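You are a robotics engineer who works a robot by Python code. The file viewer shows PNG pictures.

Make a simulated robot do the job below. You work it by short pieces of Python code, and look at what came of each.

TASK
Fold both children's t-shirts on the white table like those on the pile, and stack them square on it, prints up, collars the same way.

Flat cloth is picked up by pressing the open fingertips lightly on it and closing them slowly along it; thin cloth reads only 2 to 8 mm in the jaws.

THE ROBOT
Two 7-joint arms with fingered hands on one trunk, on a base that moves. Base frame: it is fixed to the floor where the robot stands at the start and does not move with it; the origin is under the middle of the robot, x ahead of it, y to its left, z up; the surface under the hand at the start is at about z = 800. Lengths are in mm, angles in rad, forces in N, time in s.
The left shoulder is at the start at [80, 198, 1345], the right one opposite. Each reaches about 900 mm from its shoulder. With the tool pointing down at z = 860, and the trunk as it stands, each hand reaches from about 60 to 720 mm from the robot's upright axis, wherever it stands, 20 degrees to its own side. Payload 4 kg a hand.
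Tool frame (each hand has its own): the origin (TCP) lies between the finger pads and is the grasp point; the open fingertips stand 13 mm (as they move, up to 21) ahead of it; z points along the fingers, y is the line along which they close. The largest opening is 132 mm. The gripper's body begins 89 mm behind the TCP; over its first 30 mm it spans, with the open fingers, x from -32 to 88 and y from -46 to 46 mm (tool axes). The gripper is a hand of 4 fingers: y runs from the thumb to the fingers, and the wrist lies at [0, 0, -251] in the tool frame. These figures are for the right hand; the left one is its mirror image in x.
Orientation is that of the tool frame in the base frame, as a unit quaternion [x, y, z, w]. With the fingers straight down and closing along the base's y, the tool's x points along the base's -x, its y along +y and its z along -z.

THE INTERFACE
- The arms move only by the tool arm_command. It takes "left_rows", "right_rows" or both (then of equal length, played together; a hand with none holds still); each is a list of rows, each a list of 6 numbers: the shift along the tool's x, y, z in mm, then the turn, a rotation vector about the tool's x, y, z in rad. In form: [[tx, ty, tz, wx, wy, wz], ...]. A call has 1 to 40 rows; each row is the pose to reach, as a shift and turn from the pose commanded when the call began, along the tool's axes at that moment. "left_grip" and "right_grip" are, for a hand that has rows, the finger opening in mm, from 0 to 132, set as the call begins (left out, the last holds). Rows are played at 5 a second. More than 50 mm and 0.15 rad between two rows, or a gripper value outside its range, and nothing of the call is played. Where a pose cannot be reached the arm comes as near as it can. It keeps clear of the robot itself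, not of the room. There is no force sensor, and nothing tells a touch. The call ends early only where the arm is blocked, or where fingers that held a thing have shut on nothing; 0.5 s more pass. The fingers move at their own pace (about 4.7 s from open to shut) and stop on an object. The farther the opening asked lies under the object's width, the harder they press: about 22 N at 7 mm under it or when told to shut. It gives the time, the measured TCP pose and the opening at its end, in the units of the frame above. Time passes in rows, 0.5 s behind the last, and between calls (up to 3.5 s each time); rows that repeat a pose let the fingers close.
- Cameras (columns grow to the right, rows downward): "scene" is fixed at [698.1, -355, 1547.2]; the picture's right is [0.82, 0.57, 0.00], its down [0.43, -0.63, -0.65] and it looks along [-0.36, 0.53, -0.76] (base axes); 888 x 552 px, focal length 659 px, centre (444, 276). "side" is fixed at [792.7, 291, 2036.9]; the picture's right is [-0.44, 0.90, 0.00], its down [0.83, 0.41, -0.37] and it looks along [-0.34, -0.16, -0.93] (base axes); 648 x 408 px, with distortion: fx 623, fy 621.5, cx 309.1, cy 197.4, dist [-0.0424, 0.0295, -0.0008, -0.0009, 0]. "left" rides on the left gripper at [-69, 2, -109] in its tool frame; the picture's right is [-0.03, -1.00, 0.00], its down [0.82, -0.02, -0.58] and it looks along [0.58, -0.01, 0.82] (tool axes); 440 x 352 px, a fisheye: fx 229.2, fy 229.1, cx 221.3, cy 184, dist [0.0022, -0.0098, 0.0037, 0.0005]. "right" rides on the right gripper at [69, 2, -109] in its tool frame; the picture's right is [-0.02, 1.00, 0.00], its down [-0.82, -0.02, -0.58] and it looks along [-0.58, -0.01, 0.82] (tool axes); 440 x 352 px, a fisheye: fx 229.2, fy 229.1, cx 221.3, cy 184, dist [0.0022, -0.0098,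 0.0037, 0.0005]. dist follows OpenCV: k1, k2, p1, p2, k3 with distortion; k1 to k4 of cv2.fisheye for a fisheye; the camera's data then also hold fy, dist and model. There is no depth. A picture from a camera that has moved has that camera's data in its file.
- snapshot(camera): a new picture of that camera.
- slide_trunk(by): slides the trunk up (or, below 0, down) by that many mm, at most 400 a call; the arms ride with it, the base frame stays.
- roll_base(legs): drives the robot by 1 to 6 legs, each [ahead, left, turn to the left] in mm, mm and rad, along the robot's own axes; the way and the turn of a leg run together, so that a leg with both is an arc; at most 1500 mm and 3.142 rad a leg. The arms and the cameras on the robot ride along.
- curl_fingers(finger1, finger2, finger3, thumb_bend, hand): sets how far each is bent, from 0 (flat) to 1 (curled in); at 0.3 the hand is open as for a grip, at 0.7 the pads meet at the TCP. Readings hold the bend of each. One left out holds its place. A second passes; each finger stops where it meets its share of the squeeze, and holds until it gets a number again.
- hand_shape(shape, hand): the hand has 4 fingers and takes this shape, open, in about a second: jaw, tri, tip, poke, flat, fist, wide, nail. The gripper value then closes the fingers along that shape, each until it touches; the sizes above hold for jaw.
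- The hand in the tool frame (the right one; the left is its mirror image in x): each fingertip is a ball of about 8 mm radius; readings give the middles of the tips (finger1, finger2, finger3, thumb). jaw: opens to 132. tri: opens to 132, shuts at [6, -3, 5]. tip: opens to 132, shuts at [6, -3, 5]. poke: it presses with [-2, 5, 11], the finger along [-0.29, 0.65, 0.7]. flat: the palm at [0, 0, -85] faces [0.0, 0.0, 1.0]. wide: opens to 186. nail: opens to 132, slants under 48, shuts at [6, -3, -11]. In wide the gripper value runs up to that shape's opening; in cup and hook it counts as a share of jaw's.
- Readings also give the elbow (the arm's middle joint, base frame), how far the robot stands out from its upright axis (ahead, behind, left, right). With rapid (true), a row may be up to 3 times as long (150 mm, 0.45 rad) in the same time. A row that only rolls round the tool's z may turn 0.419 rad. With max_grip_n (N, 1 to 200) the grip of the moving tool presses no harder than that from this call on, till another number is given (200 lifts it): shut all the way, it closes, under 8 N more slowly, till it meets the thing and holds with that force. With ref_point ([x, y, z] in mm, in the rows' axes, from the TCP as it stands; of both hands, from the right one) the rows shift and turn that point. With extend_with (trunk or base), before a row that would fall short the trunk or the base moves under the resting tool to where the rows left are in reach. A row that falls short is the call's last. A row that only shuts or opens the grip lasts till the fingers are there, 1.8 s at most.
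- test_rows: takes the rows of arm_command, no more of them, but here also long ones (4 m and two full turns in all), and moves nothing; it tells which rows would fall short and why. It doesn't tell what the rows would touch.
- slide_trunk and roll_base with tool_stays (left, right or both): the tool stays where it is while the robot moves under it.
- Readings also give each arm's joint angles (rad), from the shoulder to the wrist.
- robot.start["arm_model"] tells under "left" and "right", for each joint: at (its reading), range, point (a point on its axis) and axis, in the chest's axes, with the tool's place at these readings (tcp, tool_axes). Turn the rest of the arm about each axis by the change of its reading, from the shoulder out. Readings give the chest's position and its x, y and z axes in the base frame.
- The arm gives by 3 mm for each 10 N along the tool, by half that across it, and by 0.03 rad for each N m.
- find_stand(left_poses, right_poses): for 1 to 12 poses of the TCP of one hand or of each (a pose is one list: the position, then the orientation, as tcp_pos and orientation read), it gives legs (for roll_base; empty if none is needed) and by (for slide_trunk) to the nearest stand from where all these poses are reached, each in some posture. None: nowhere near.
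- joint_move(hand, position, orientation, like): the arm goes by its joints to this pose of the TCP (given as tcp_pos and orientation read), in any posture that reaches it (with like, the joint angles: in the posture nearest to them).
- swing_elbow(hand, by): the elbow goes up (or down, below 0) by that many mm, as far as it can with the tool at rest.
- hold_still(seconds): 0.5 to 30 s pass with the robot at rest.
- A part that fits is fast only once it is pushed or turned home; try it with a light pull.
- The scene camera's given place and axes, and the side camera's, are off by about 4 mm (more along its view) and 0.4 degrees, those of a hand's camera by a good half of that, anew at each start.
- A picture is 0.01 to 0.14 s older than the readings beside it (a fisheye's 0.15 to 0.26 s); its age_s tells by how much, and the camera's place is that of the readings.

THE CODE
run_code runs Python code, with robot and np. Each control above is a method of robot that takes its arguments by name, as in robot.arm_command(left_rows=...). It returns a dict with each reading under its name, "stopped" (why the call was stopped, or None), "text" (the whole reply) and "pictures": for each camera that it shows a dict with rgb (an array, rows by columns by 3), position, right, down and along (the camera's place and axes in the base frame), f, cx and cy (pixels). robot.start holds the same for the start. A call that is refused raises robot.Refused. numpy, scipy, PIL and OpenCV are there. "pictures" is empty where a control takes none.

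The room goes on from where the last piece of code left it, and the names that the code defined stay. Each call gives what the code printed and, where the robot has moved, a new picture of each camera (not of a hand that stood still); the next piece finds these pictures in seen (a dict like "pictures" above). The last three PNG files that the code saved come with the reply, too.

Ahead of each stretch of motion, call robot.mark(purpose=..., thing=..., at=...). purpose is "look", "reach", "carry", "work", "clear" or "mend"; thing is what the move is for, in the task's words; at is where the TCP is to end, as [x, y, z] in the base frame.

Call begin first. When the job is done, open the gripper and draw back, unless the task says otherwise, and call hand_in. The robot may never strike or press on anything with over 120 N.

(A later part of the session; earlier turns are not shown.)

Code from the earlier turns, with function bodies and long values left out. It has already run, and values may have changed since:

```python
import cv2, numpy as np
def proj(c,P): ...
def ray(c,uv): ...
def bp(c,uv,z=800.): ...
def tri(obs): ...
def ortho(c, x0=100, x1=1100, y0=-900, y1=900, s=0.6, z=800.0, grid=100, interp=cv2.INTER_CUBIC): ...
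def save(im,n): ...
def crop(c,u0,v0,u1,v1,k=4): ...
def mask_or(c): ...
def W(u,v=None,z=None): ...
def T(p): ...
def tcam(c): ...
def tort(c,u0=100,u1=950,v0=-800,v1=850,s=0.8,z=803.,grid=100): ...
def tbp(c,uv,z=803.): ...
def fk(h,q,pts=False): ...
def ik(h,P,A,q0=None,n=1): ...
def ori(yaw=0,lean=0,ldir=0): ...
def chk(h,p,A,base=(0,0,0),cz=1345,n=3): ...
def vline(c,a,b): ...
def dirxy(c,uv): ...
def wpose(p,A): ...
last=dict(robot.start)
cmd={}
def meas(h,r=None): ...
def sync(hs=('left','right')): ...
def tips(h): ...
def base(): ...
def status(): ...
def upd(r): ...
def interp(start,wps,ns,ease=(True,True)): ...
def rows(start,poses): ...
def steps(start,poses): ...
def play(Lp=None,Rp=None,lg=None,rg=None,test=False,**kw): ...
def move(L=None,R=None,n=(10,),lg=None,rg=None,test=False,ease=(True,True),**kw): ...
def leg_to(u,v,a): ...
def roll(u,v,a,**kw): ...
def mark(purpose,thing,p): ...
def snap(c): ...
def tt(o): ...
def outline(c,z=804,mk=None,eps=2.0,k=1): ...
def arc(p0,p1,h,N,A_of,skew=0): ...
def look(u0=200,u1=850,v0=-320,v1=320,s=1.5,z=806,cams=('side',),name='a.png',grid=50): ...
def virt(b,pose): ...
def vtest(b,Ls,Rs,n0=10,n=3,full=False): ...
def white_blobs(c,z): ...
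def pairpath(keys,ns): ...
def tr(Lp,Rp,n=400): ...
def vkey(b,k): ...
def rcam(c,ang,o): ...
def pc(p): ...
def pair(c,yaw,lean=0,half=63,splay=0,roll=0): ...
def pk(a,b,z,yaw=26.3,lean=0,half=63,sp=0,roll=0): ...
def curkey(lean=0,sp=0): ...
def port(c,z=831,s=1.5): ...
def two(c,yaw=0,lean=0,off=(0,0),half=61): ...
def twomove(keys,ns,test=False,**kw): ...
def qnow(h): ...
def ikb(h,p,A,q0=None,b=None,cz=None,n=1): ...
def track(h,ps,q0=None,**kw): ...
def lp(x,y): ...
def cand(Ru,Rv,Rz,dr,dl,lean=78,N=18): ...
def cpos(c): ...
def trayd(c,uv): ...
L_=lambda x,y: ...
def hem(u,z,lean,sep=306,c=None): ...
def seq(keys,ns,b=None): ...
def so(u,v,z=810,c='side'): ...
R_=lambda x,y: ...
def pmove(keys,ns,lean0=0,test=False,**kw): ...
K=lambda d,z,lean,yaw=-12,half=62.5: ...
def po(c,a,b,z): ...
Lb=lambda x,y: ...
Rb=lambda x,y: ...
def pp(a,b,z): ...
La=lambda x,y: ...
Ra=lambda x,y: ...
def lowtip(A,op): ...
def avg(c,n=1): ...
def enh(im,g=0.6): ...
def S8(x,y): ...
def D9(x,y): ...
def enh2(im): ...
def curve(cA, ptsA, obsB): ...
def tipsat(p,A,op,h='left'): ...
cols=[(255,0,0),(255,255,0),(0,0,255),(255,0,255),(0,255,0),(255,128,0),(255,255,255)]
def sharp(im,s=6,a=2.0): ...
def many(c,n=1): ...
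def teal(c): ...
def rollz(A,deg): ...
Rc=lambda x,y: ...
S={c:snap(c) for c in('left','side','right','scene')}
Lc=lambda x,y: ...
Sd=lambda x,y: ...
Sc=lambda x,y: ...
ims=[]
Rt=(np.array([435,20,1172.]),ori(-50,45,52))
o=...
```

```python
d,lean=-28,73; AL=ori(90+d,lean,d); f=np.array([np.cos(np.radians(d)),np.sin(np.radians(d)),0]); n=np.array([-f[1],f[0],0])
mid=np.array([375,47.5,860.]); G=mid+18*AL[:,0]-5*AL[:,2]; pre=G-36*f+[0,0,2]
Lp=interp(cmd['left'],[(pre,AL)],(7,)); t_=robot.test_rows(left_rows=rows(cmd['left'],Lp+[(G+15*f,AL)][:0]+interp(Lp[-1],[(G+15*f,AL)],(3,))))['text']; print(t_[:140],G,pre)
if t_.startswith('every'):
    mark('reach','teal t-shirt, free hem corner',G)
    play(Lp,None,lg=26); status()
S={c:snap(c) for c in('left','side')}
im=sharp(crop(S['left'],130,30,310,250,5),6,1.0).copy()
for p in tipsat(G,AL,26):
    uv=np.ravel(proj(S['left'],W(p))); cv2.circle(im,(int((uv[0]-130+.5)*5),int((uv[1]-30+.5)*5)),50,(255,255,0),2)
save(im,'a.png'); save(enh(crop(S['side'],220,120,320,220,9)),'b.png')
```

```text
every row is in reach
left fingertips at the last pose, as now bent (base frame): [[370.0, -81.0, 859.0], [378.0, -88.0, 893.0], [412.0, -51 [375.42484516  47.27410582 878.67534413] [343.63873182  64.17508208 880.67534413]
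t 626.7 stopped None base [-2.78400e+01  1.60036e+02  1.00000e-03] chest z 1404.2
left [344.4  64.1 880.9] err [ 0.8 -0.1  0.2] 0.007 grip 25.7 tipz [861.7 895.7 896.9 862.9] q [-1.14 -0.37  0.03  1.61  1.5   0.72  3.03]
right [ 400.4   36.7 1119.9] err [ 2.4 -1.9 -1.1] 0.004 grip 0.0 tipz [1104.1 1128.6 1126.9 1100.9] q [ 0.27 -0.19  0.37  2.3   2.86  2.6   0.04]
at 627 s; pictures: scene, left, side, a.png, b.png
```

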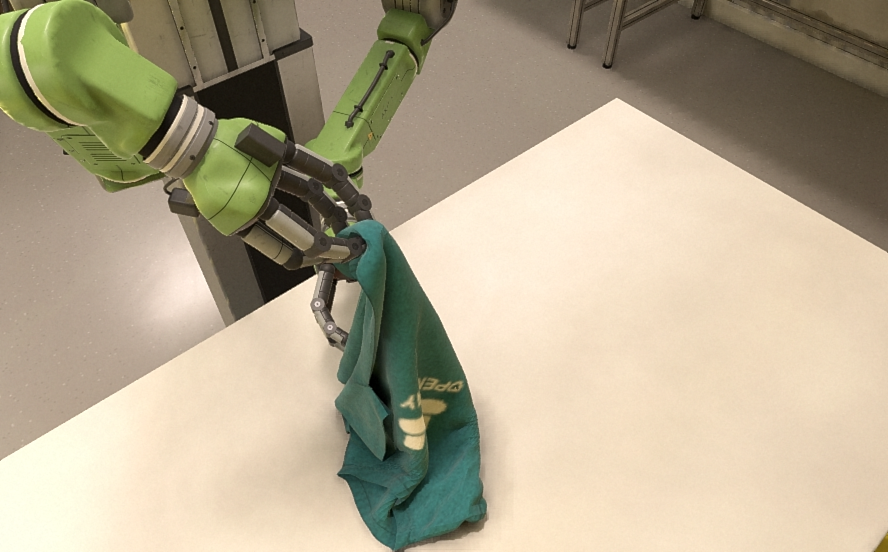

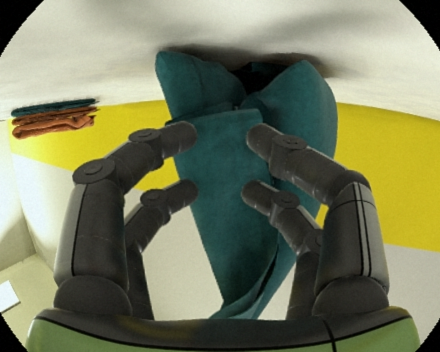

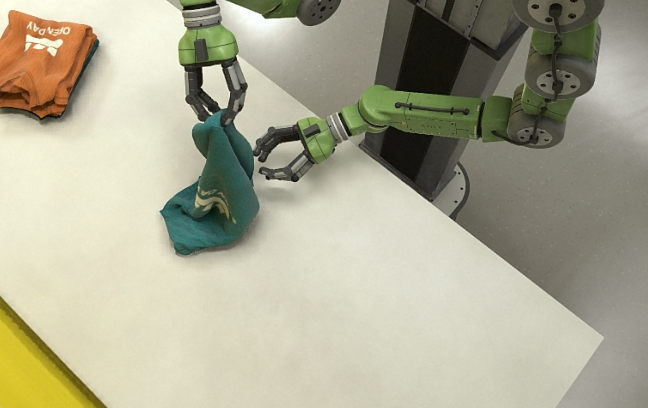

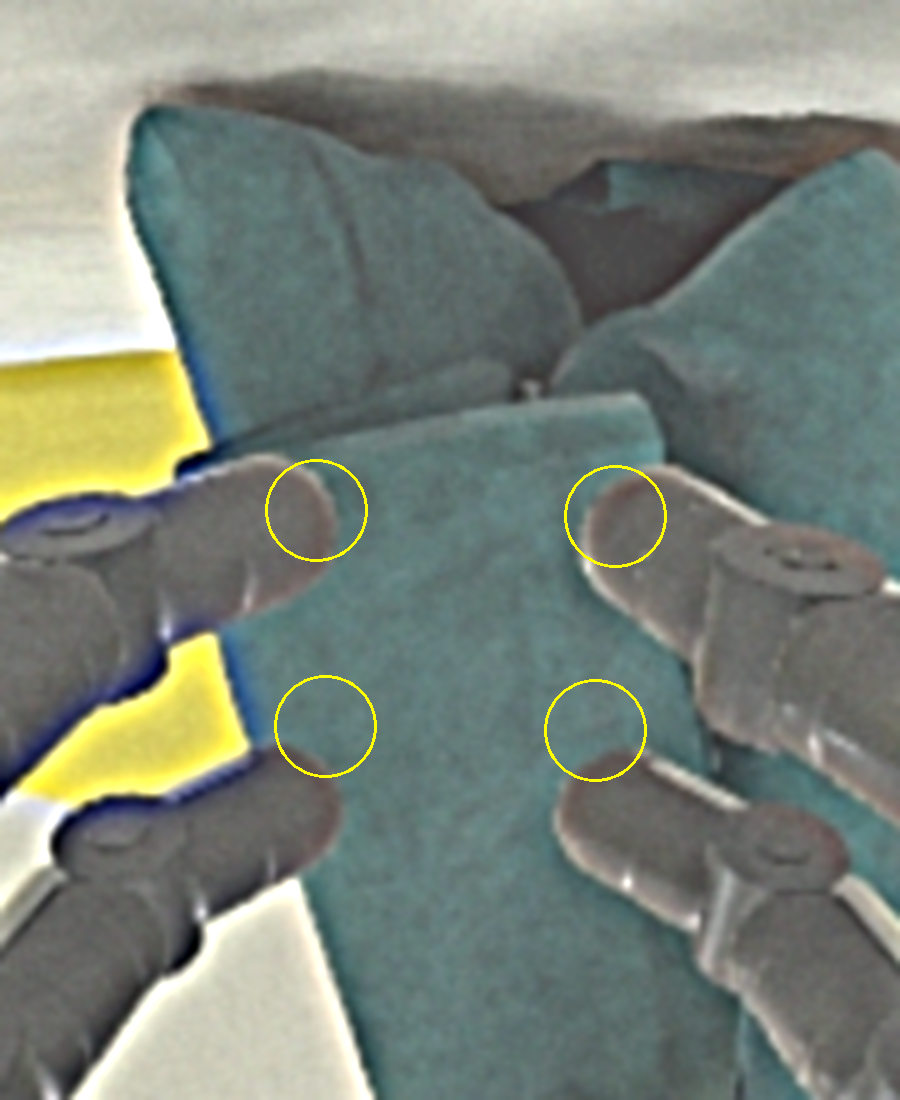

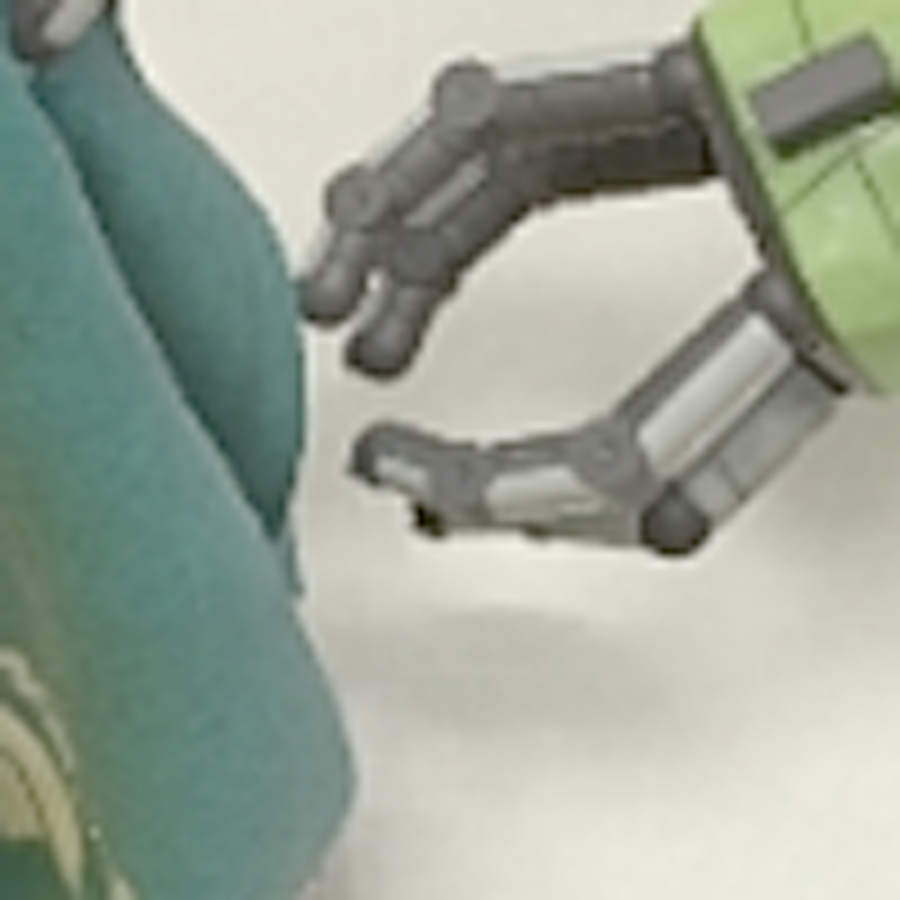

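```python
G1=G+10*f+[0,0,1]; G2=G+16*f+[0,0,1]
move(L=[(G1,AL)],n=(6,)); status(); p0=snap('left'); s0=snap('side')
save(sharp(crop(p0,130,30,310,250,5),6,1.0),'a.png'); save(enh(crop(s0,200,120,300,220,9)),'b.png')
```

```text
t 628.2 stopped None base [-2.78400e+01  1.60036e+02  1.00000e-03] chest z 1404.2
left [384.7  43.  880.2] err [0.5 0.5 0.5] 0.007 grip 25.7 tipz [861.  895.  896.2 862.1] q [-1.02 -0.26  0.04  1.52  1.56  0.6   3.  ]
right [ 400.5   36.5 1119.9] err [ 2.5 -2.  -1.1] 0.004 grip 0.0 tipz [1104.1 1128.6 1126.9 1100.9] q [ 0.27 -0.19  0.37  2.3   2.86  2.6   0.04]
at 628 s; pictures: scene, left, side, a.png, b.png
```

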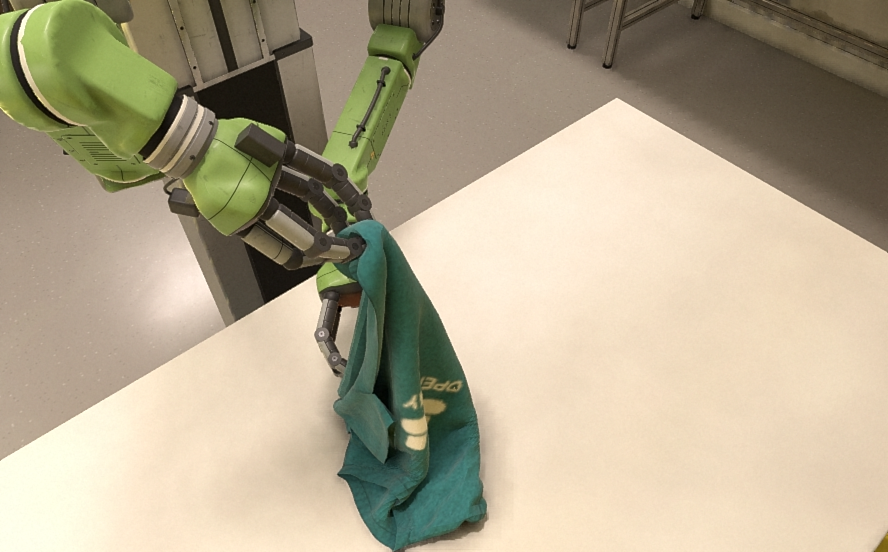

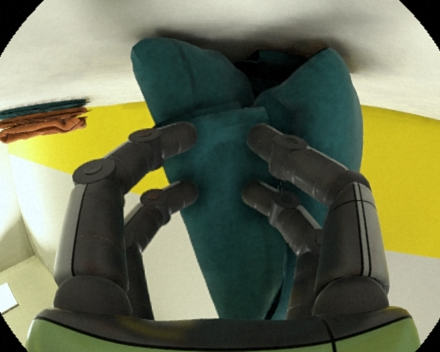

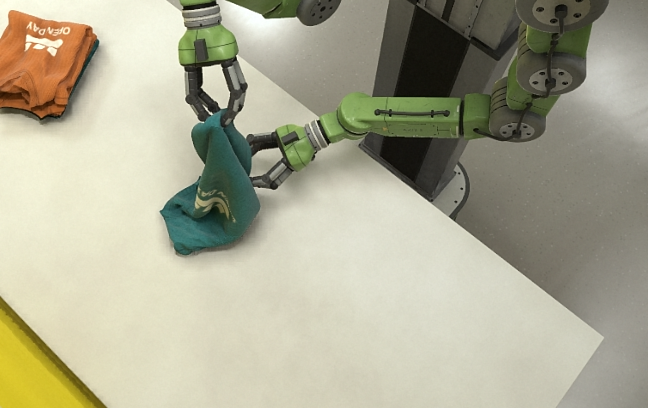

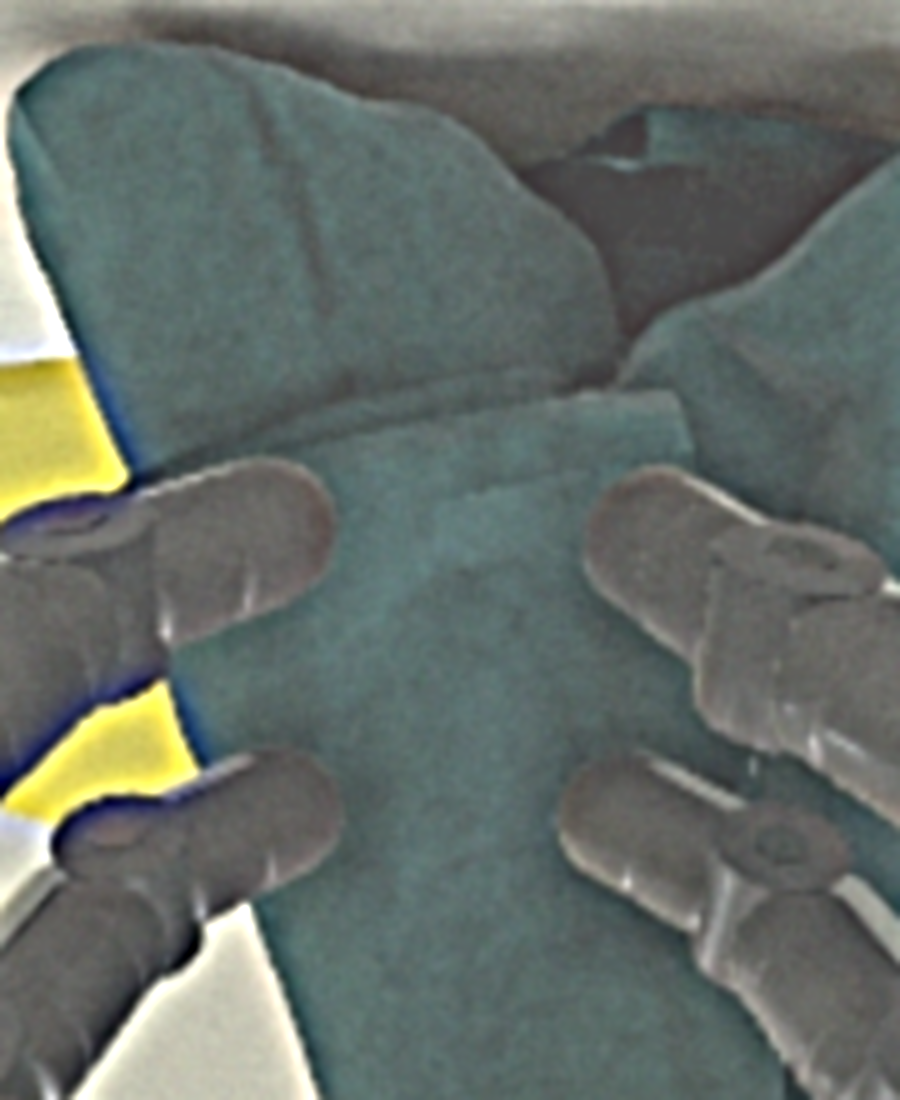

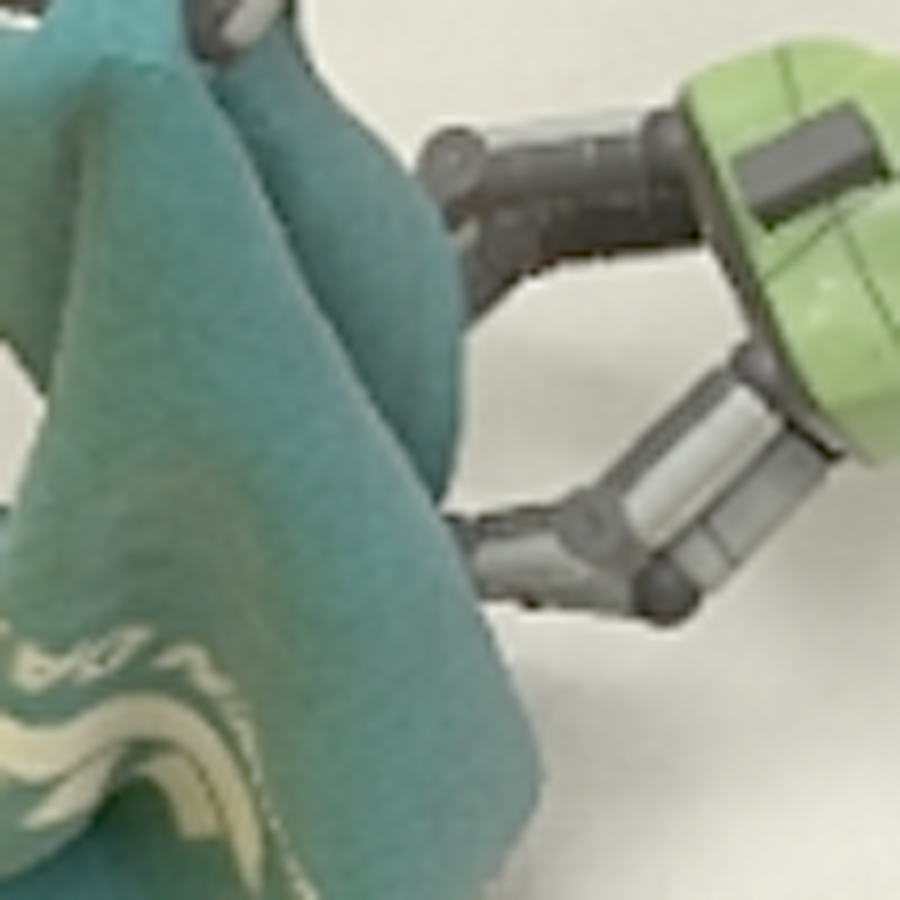

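```python
G2=G+15*f+[0,0,1]
move(L=[(G2,AL),(G2,AL)],n=(4,4),lg=0); status(); print(last['left_fingertips'])
p1=snap('left'); save(sharp(crop(p1,130,30,310,250,5),6,1.0),'a.png')
```

```text
t 631.0 stopped None base [-2.78400e+01  1.60036e+02  1.00000e-03] chest z 1404.2
left [389.6  40.4 880. ] err [0.9 0.2 0.3] 0.007 grip 0.0 tipz [861.  894.7 894.7 861.6] q [-1.01 -0.25  0.04  1.51  1.57  0.58  2.99]
right [ 400.5   36.6 1119.9] err [ 2.5 -1.9 -1.1] 0.004 grip 0.0 tipz [1104.1 1128.6 1126.9 1100.9] q [ 0.27 -0.19  0.37  2.3   2.86  2.6   0.04]
[[-17.7, 5.8, 7.1], [17.5, 7.7, 6.7], [17.6, -6.6, 7.3], [-17.7, -2.9, 5.1]]
at 631 s; pictures: scene, left, side, a.png
```

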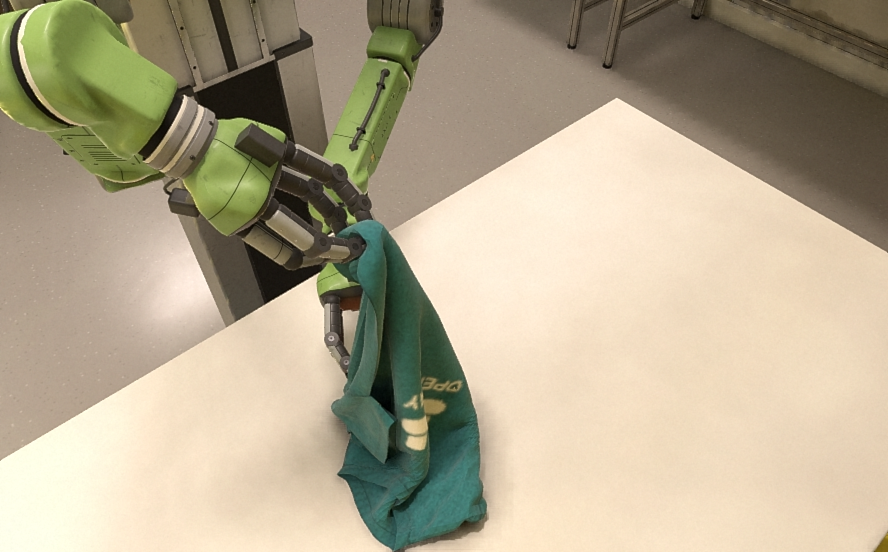

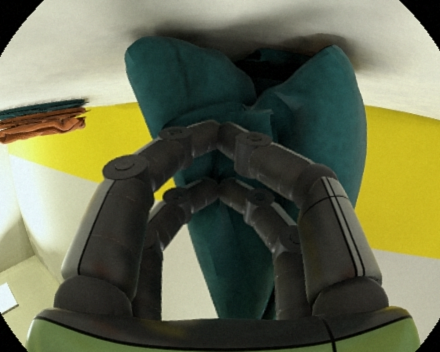

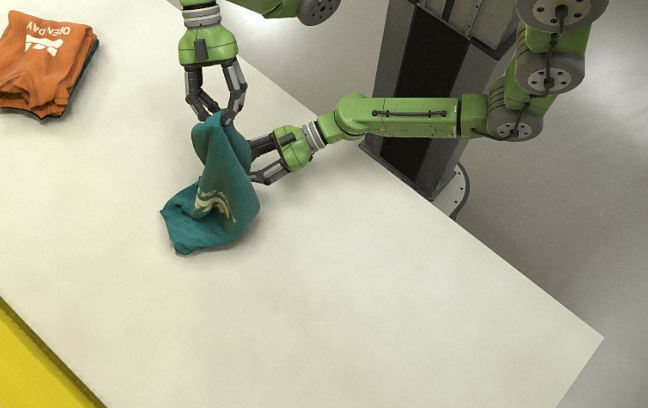

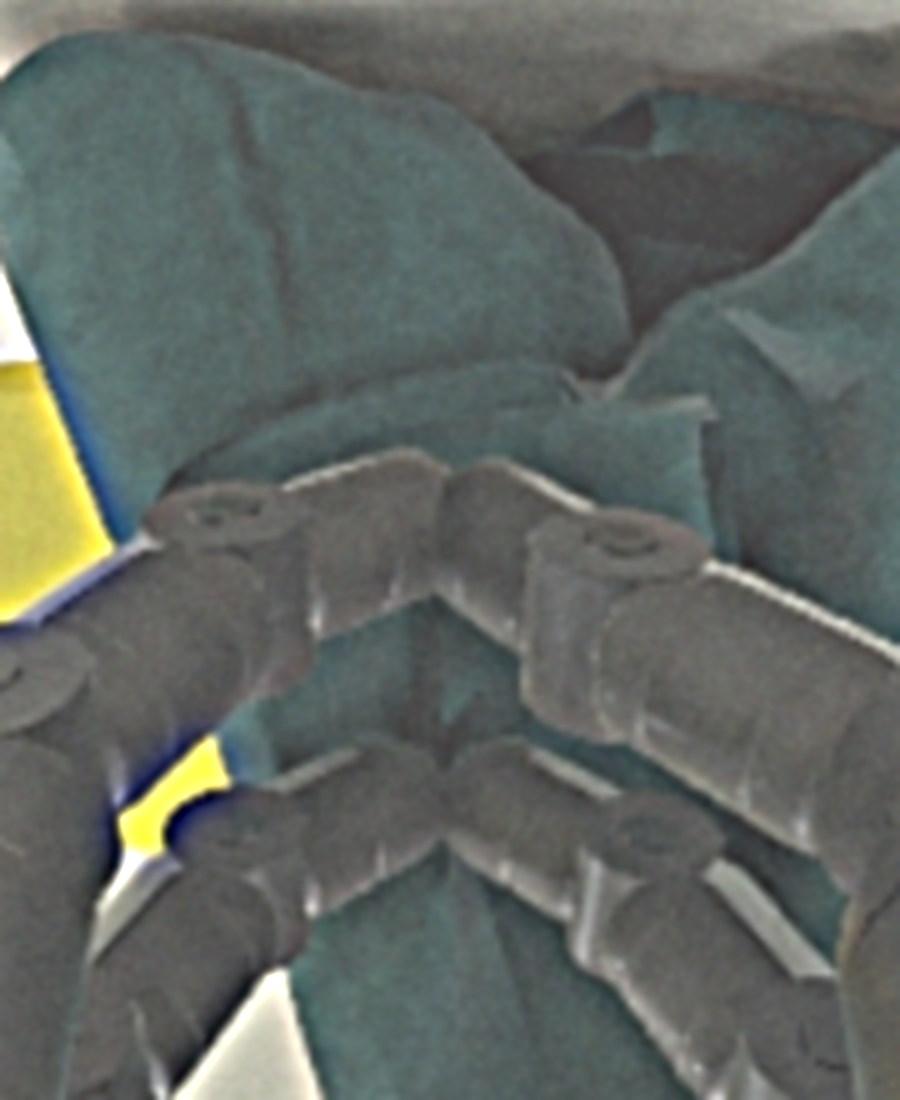

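```python
import inspect, linecache
status()
cs={k:snap(k) for k in('side','scene','left','right')}
save(np.hstack([crop(cs['left'],0,0,440,352,2),crop(cs['right'],0,0,440,352,2)]),'a.png')
save(crop(cs['scene'],0,0,888,552,2),'b.png')
save(crop(cs['side'],0,0,648,408,2),'c.png')
```

```text
t 631.0 stopped None base [-2.78400e+01  1.60036e+02  1.00000e-03] chest z 1404.2
left [389.6  40.4 880. ] err [0.9 0.2 0.3] 0.007 grip 0.0 tipz [861.  894.7 894.7 861.6] q [-1.01 -0.25  0.04  1.51  1.57  0.58  2.99]
right [ 400.5   36.6 1119.9] err [ 2.5 -1.9 -1.1] 0.004 grip 0.0 tipz [1104.1 1128.6 1126.9 1100.9] q [ 0.27 -0.19  0.37  2.3   2.86  2.6   0.04]
at 633 s; pictures: a.png, b.png, c.png
```

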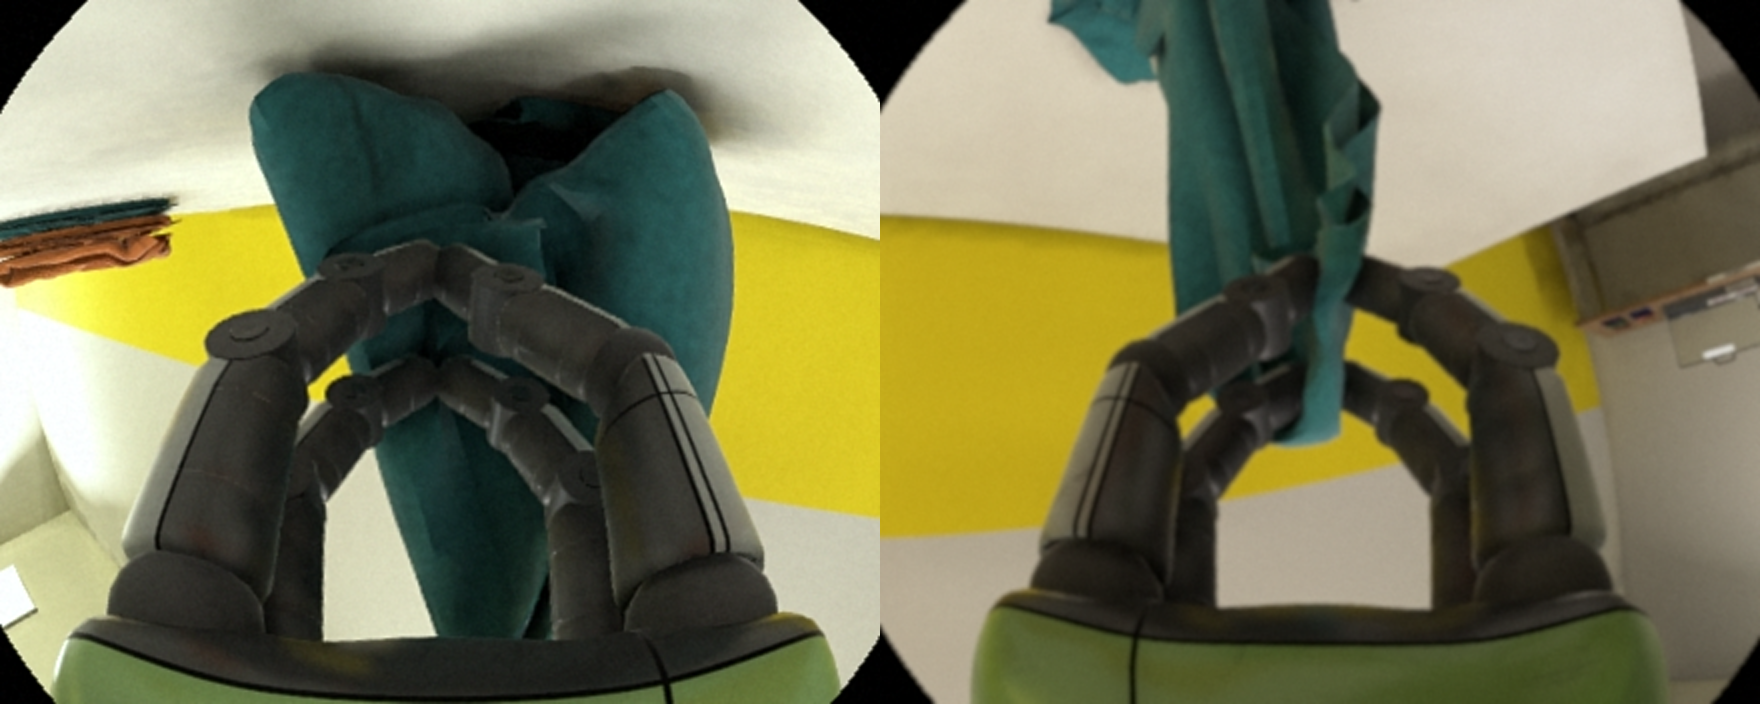

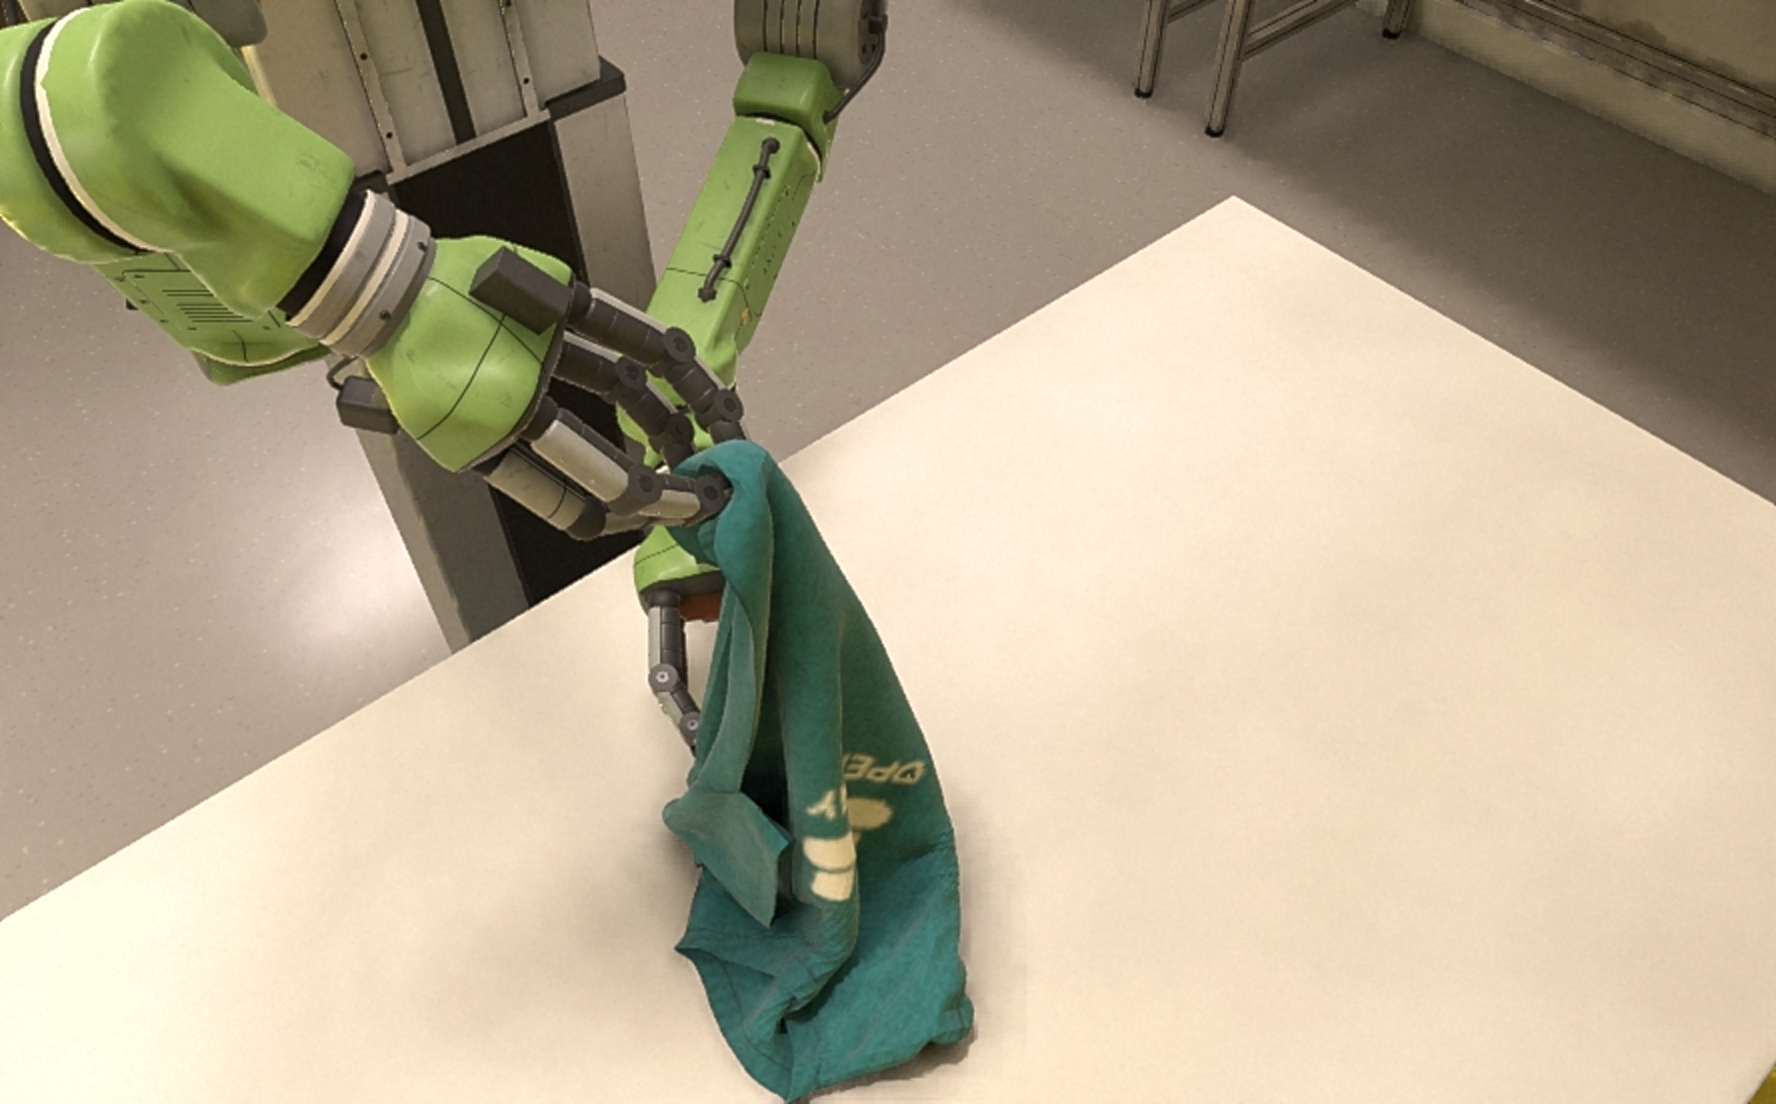

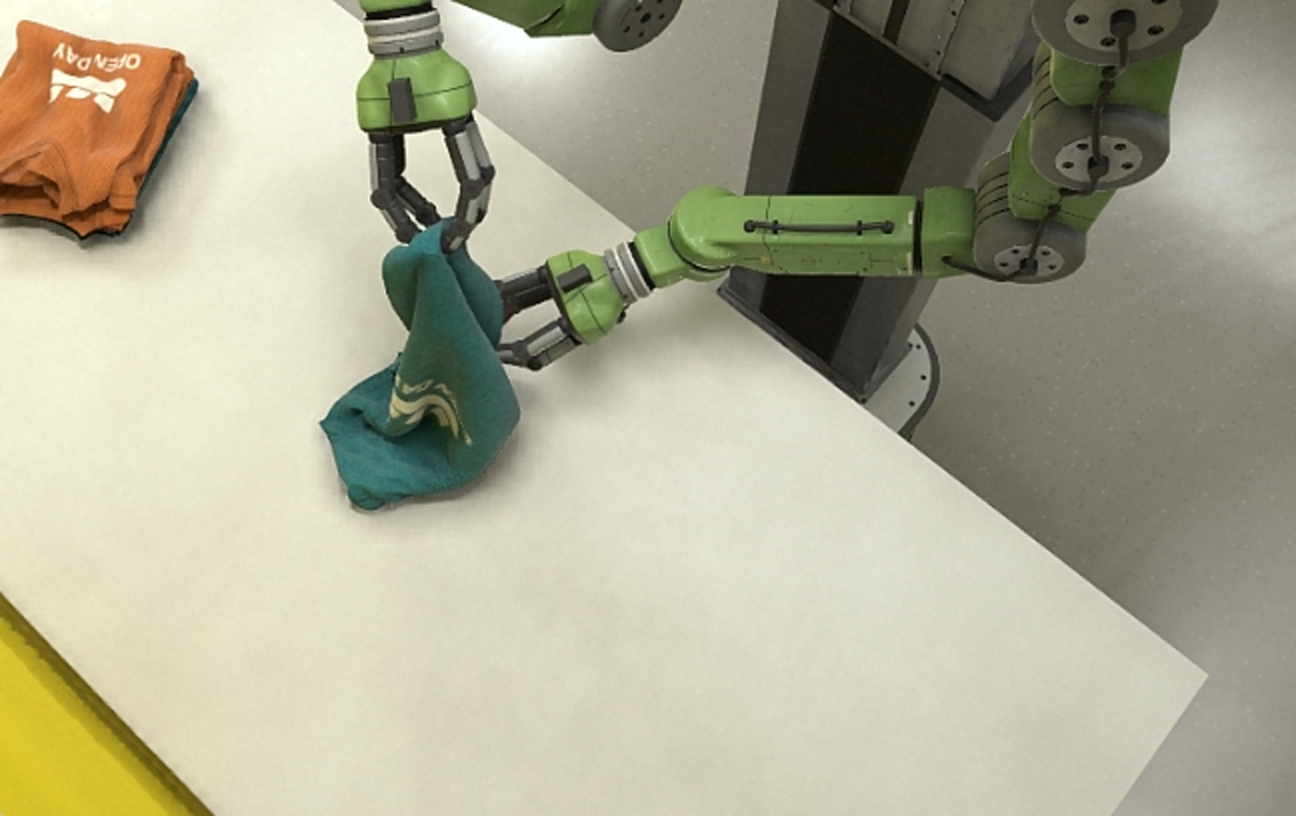

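```python
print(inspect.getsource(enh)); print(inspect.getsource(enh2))
im=crop(cs['left'],100,20,380,300,5)[::-1,::-1]
save(enh(np.ascontiguousarray(im)),'a.png')
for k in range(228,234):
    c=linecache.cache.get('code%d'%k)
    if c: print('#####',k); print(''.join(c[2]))
```

```text
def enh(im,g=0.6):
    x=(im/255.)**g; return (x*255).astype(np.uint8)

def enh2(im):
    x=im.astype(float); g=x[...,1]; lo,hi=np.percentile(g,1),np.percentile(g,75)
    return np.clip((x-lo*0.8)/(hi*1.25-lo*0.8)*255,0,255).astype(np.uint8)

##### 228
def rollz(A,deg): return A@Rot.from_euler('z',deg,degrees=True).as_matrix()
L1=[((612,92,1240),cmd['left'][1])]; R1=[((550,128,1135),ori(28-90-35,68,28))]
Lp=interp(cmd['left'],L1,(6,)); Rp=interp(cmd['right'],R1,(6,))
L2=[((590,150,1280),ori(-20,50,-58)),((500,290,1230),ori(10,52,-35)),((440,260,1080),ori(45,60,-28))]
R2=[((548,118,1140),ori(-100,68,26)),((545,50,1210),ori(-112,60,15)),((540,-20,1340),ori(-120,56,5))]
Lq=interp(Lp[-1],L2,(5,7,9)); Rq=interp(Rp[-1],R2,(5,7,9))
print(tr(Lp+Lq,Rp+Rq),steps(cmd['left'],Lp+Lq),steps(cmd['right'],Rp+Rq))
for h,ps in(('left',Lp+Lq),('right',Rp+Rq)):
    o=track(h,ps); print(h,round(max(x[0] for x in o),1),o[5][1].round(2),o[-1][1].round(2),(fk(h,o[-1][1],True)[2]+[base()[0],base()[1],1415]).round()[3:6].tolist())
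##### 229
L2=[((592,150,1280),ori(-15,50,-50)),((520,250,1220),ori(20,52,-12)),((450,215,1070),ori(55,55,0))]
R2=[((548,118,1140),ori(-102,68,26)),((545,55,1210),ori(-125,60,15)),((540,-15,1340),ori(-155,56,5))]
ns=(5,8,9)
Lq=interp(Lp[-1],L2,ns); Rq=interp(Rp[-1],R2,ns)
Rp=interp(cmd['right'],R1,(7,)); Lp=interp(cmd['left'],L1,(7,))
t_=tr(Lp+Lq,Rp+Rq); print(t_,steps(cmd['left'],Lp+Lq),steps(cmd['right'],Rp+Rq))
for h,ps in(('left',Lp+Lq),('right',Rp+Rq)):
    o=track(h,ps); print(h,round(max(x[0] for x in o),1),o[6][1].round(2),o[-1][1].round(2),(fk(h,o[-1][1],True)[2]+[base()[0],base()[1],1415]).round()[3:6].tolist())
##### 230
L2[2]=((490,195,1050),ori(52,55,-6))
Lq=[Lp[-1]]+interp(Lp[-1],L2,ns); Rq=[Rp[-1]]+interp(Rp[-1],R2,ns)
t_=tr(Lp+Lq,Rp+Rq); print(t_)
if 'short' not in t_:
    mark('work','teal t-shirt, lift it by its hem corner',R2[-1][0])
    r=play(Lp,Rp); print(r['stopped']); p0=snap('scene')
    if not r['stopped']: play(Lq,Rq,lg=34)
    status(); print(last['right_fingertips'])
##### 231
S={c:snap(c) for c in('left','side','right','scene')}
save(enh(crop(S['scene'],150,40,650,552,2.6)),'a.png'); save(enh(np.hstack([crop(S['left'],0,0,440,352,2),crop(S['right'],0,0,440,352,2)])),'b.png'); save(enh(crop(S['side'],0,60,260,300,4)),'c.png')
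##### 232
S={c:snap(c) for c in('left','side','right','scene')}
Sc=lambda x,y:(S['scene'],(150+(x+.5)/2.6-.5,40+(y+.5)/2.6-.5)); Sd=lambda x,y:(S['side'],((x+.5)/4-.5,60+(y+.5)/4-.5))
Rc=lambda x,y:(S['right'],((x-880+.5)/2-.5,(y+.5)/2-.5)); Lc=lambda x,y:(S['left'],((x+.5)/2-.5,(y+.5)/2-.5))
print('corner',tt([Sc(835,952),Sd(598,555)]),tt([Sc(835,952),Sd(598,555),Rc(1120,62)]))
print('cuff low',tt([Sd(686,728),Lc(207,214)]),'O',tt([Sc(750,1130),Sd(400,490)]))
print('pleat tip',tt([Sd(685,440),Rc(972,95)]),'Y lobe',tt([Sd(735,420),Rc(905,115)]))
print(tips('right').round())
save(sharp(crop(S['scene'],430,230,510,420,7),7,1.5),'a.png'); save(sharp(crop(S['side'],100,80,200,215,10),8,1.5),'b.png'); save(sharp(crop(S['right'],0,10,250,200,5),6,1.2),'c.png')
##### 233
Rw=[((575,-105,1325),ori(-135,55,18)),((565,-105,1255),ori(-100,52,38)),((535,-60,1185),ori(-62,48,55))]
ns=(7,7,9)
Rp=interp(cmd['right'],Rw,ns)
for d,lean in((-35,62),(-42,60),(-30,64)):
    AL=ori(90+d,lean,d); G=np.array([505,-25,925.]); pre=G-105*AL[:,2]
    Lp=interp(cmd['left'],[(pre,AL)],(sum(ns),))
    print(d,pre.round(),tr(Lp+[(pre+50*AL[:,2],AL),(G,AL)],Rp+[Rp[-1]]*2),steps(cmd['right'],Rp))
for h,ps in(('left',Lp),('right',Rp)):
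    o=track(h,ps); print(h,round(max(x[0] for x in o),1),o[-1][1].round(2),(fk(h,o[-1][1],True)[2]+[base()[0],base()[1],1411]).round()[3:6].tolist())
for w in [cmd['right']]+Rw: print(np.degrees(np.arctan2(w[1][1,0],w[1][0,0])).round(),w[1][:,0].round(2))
at 633 s; pictures: a.png
```

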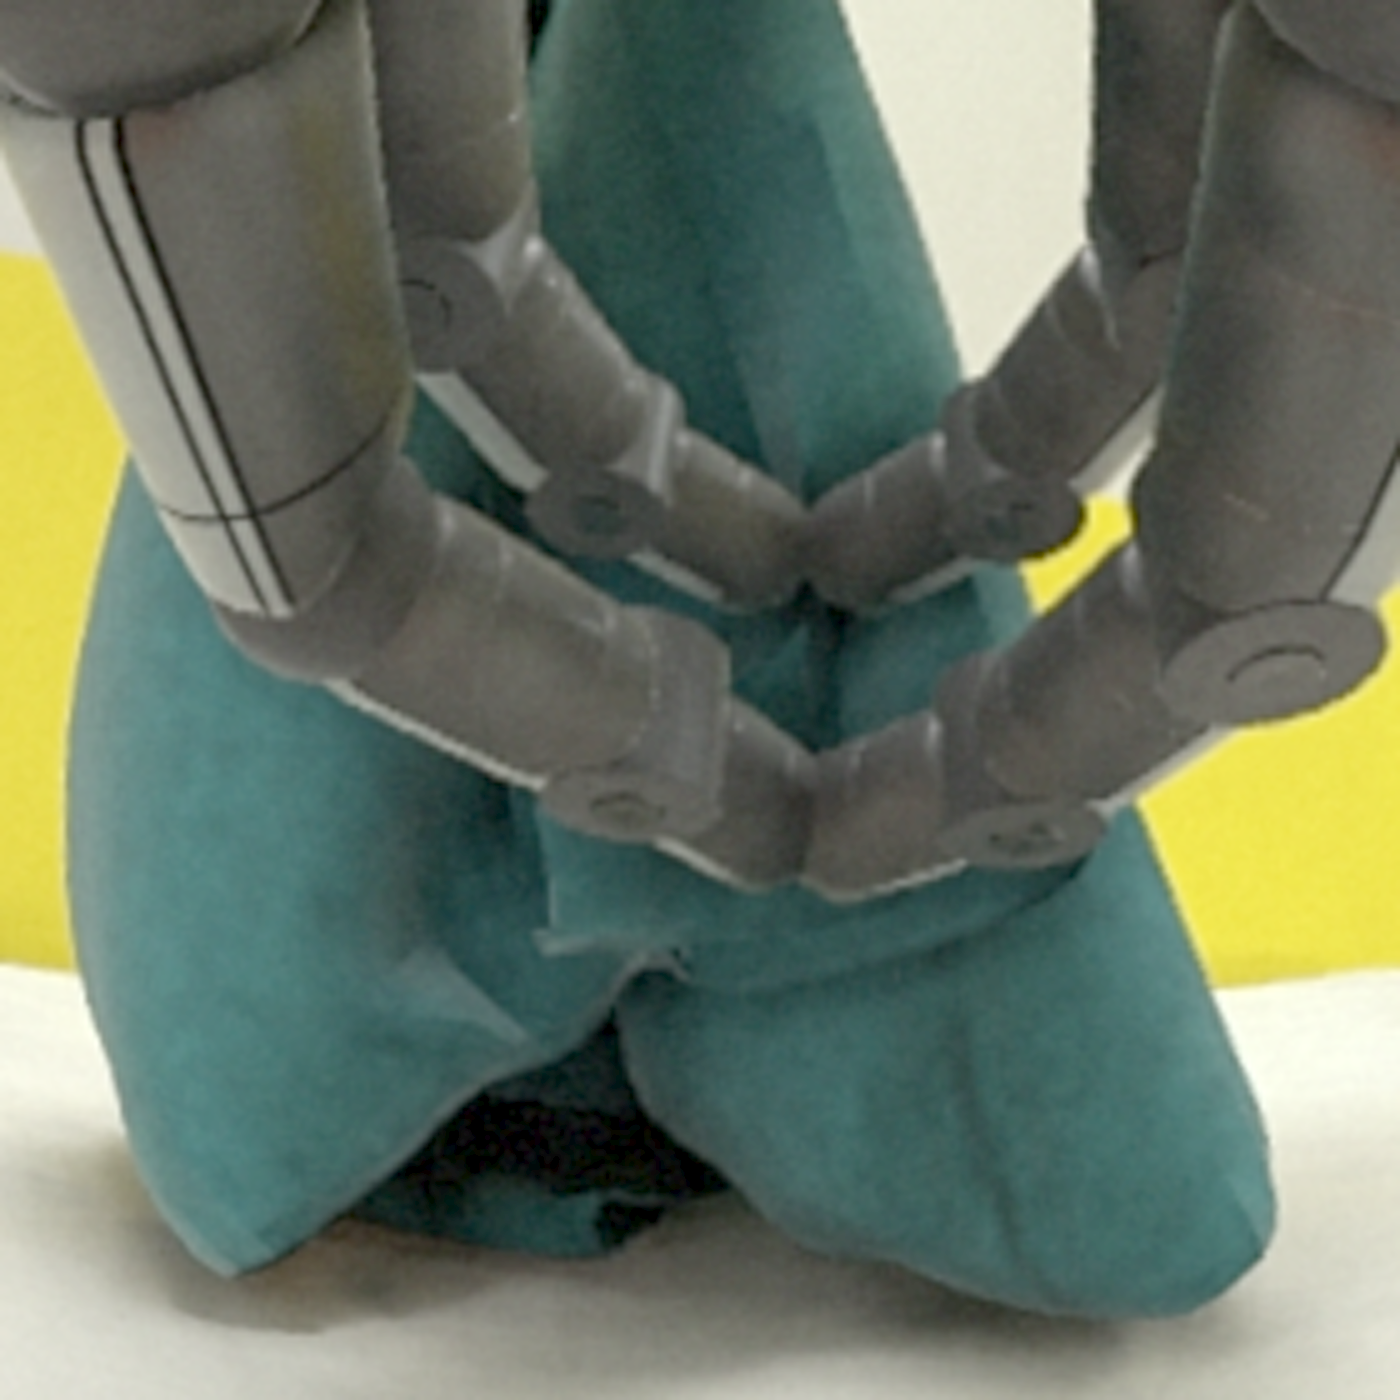

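```python
AL=cmd['left'][1]; p=cmd['left'][0]-85*AL[:,2]; p[2]=885
mark('mend','teal t-shirt, free its other hem corner',p)
move(L=[(p,AL)],n=(6,),lg=44)
l0=snap('left')
mark('mend','teal t-shirt, free its other hem corner',cmd['right'][0]+[-140,75,0])
roll(-168,235,0); status()
save(enh(np.ascontiguousarray(crop(l0,0,0,440,352,2.5)[::-1,::-1])),'a.png')
```

```text
t 636.7 stopped None base [-1.67232e+02  2.33556e+02 -4.00000e-03] chest z 1404.2
left [183.9 151.2 884.2] err [0. 0. 0.] 0.0 grip 45.2 tipz [864.9 899.9 900.  865.9] q [-1.24 -0.44  0.04  1.68  1.48  0.83  3.02]
right [ 266.9  108.4 1118.1] err [0. 0. 0.] 0.0 grip 0.0 tipz [1102.4 1126.8 1125.  1099.1] q [ 0.27 -0.19  0.37  2.3   2.86  2.6   0.04]
at 637 s; pictures: scene, right, left, side, a.png
```

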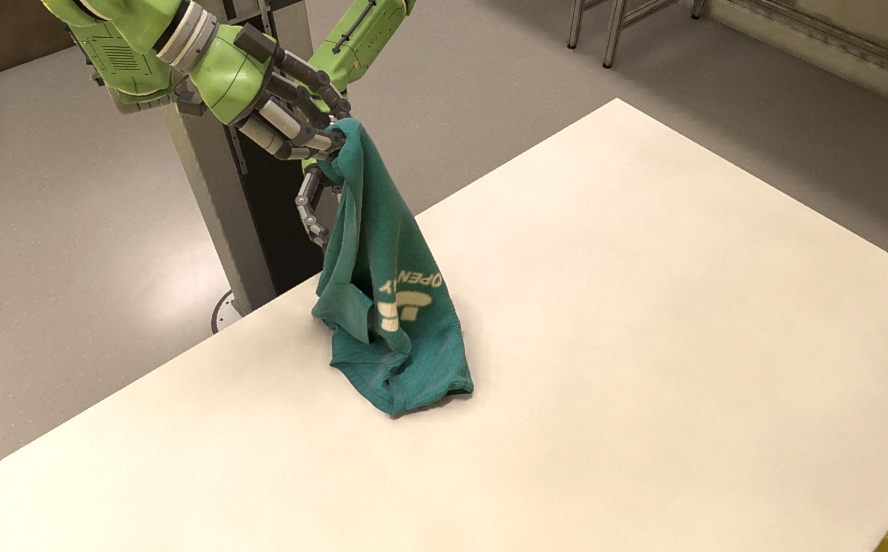

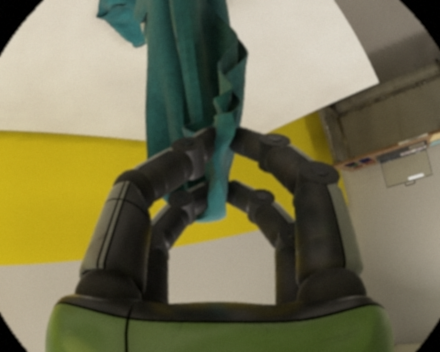

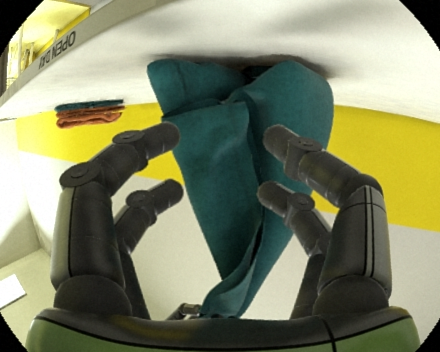

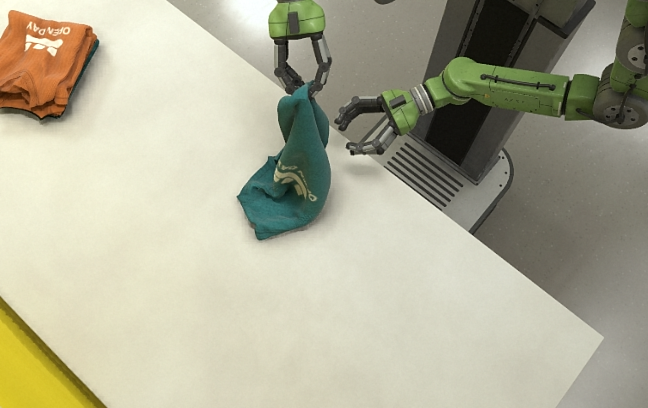

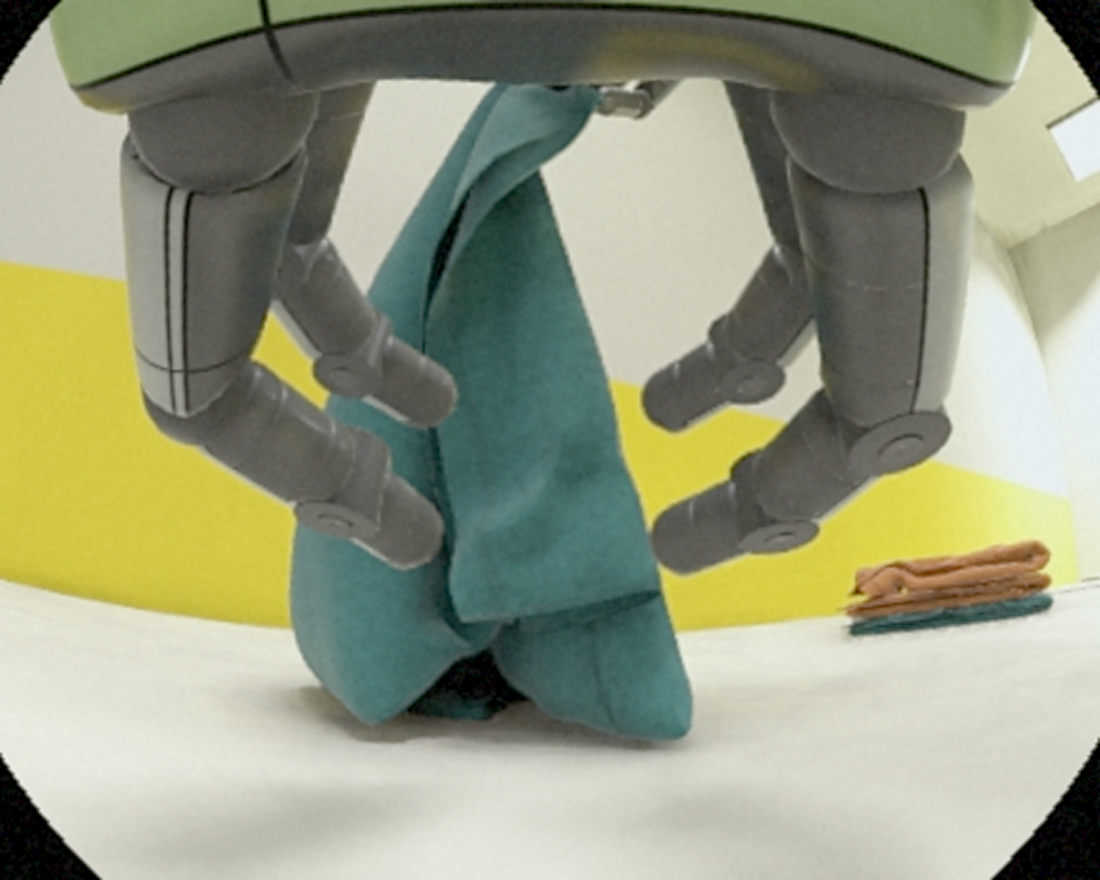

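```python
S={c:snap(c) for c in('left','side','right','scene')}
save(enh(np.ascontiguousarray(crop(S['left'],110,30,370,330,4)[::-1,::-1])),'a.png')
save(enh(crop(S['scene'],270,100,500,430,4)),'b.png')
save(enh(crop(S['side'],220,60,400,250,6)),'c.png')
```

```text
at 638 s; pictures: a.png, b.png, c.png
```

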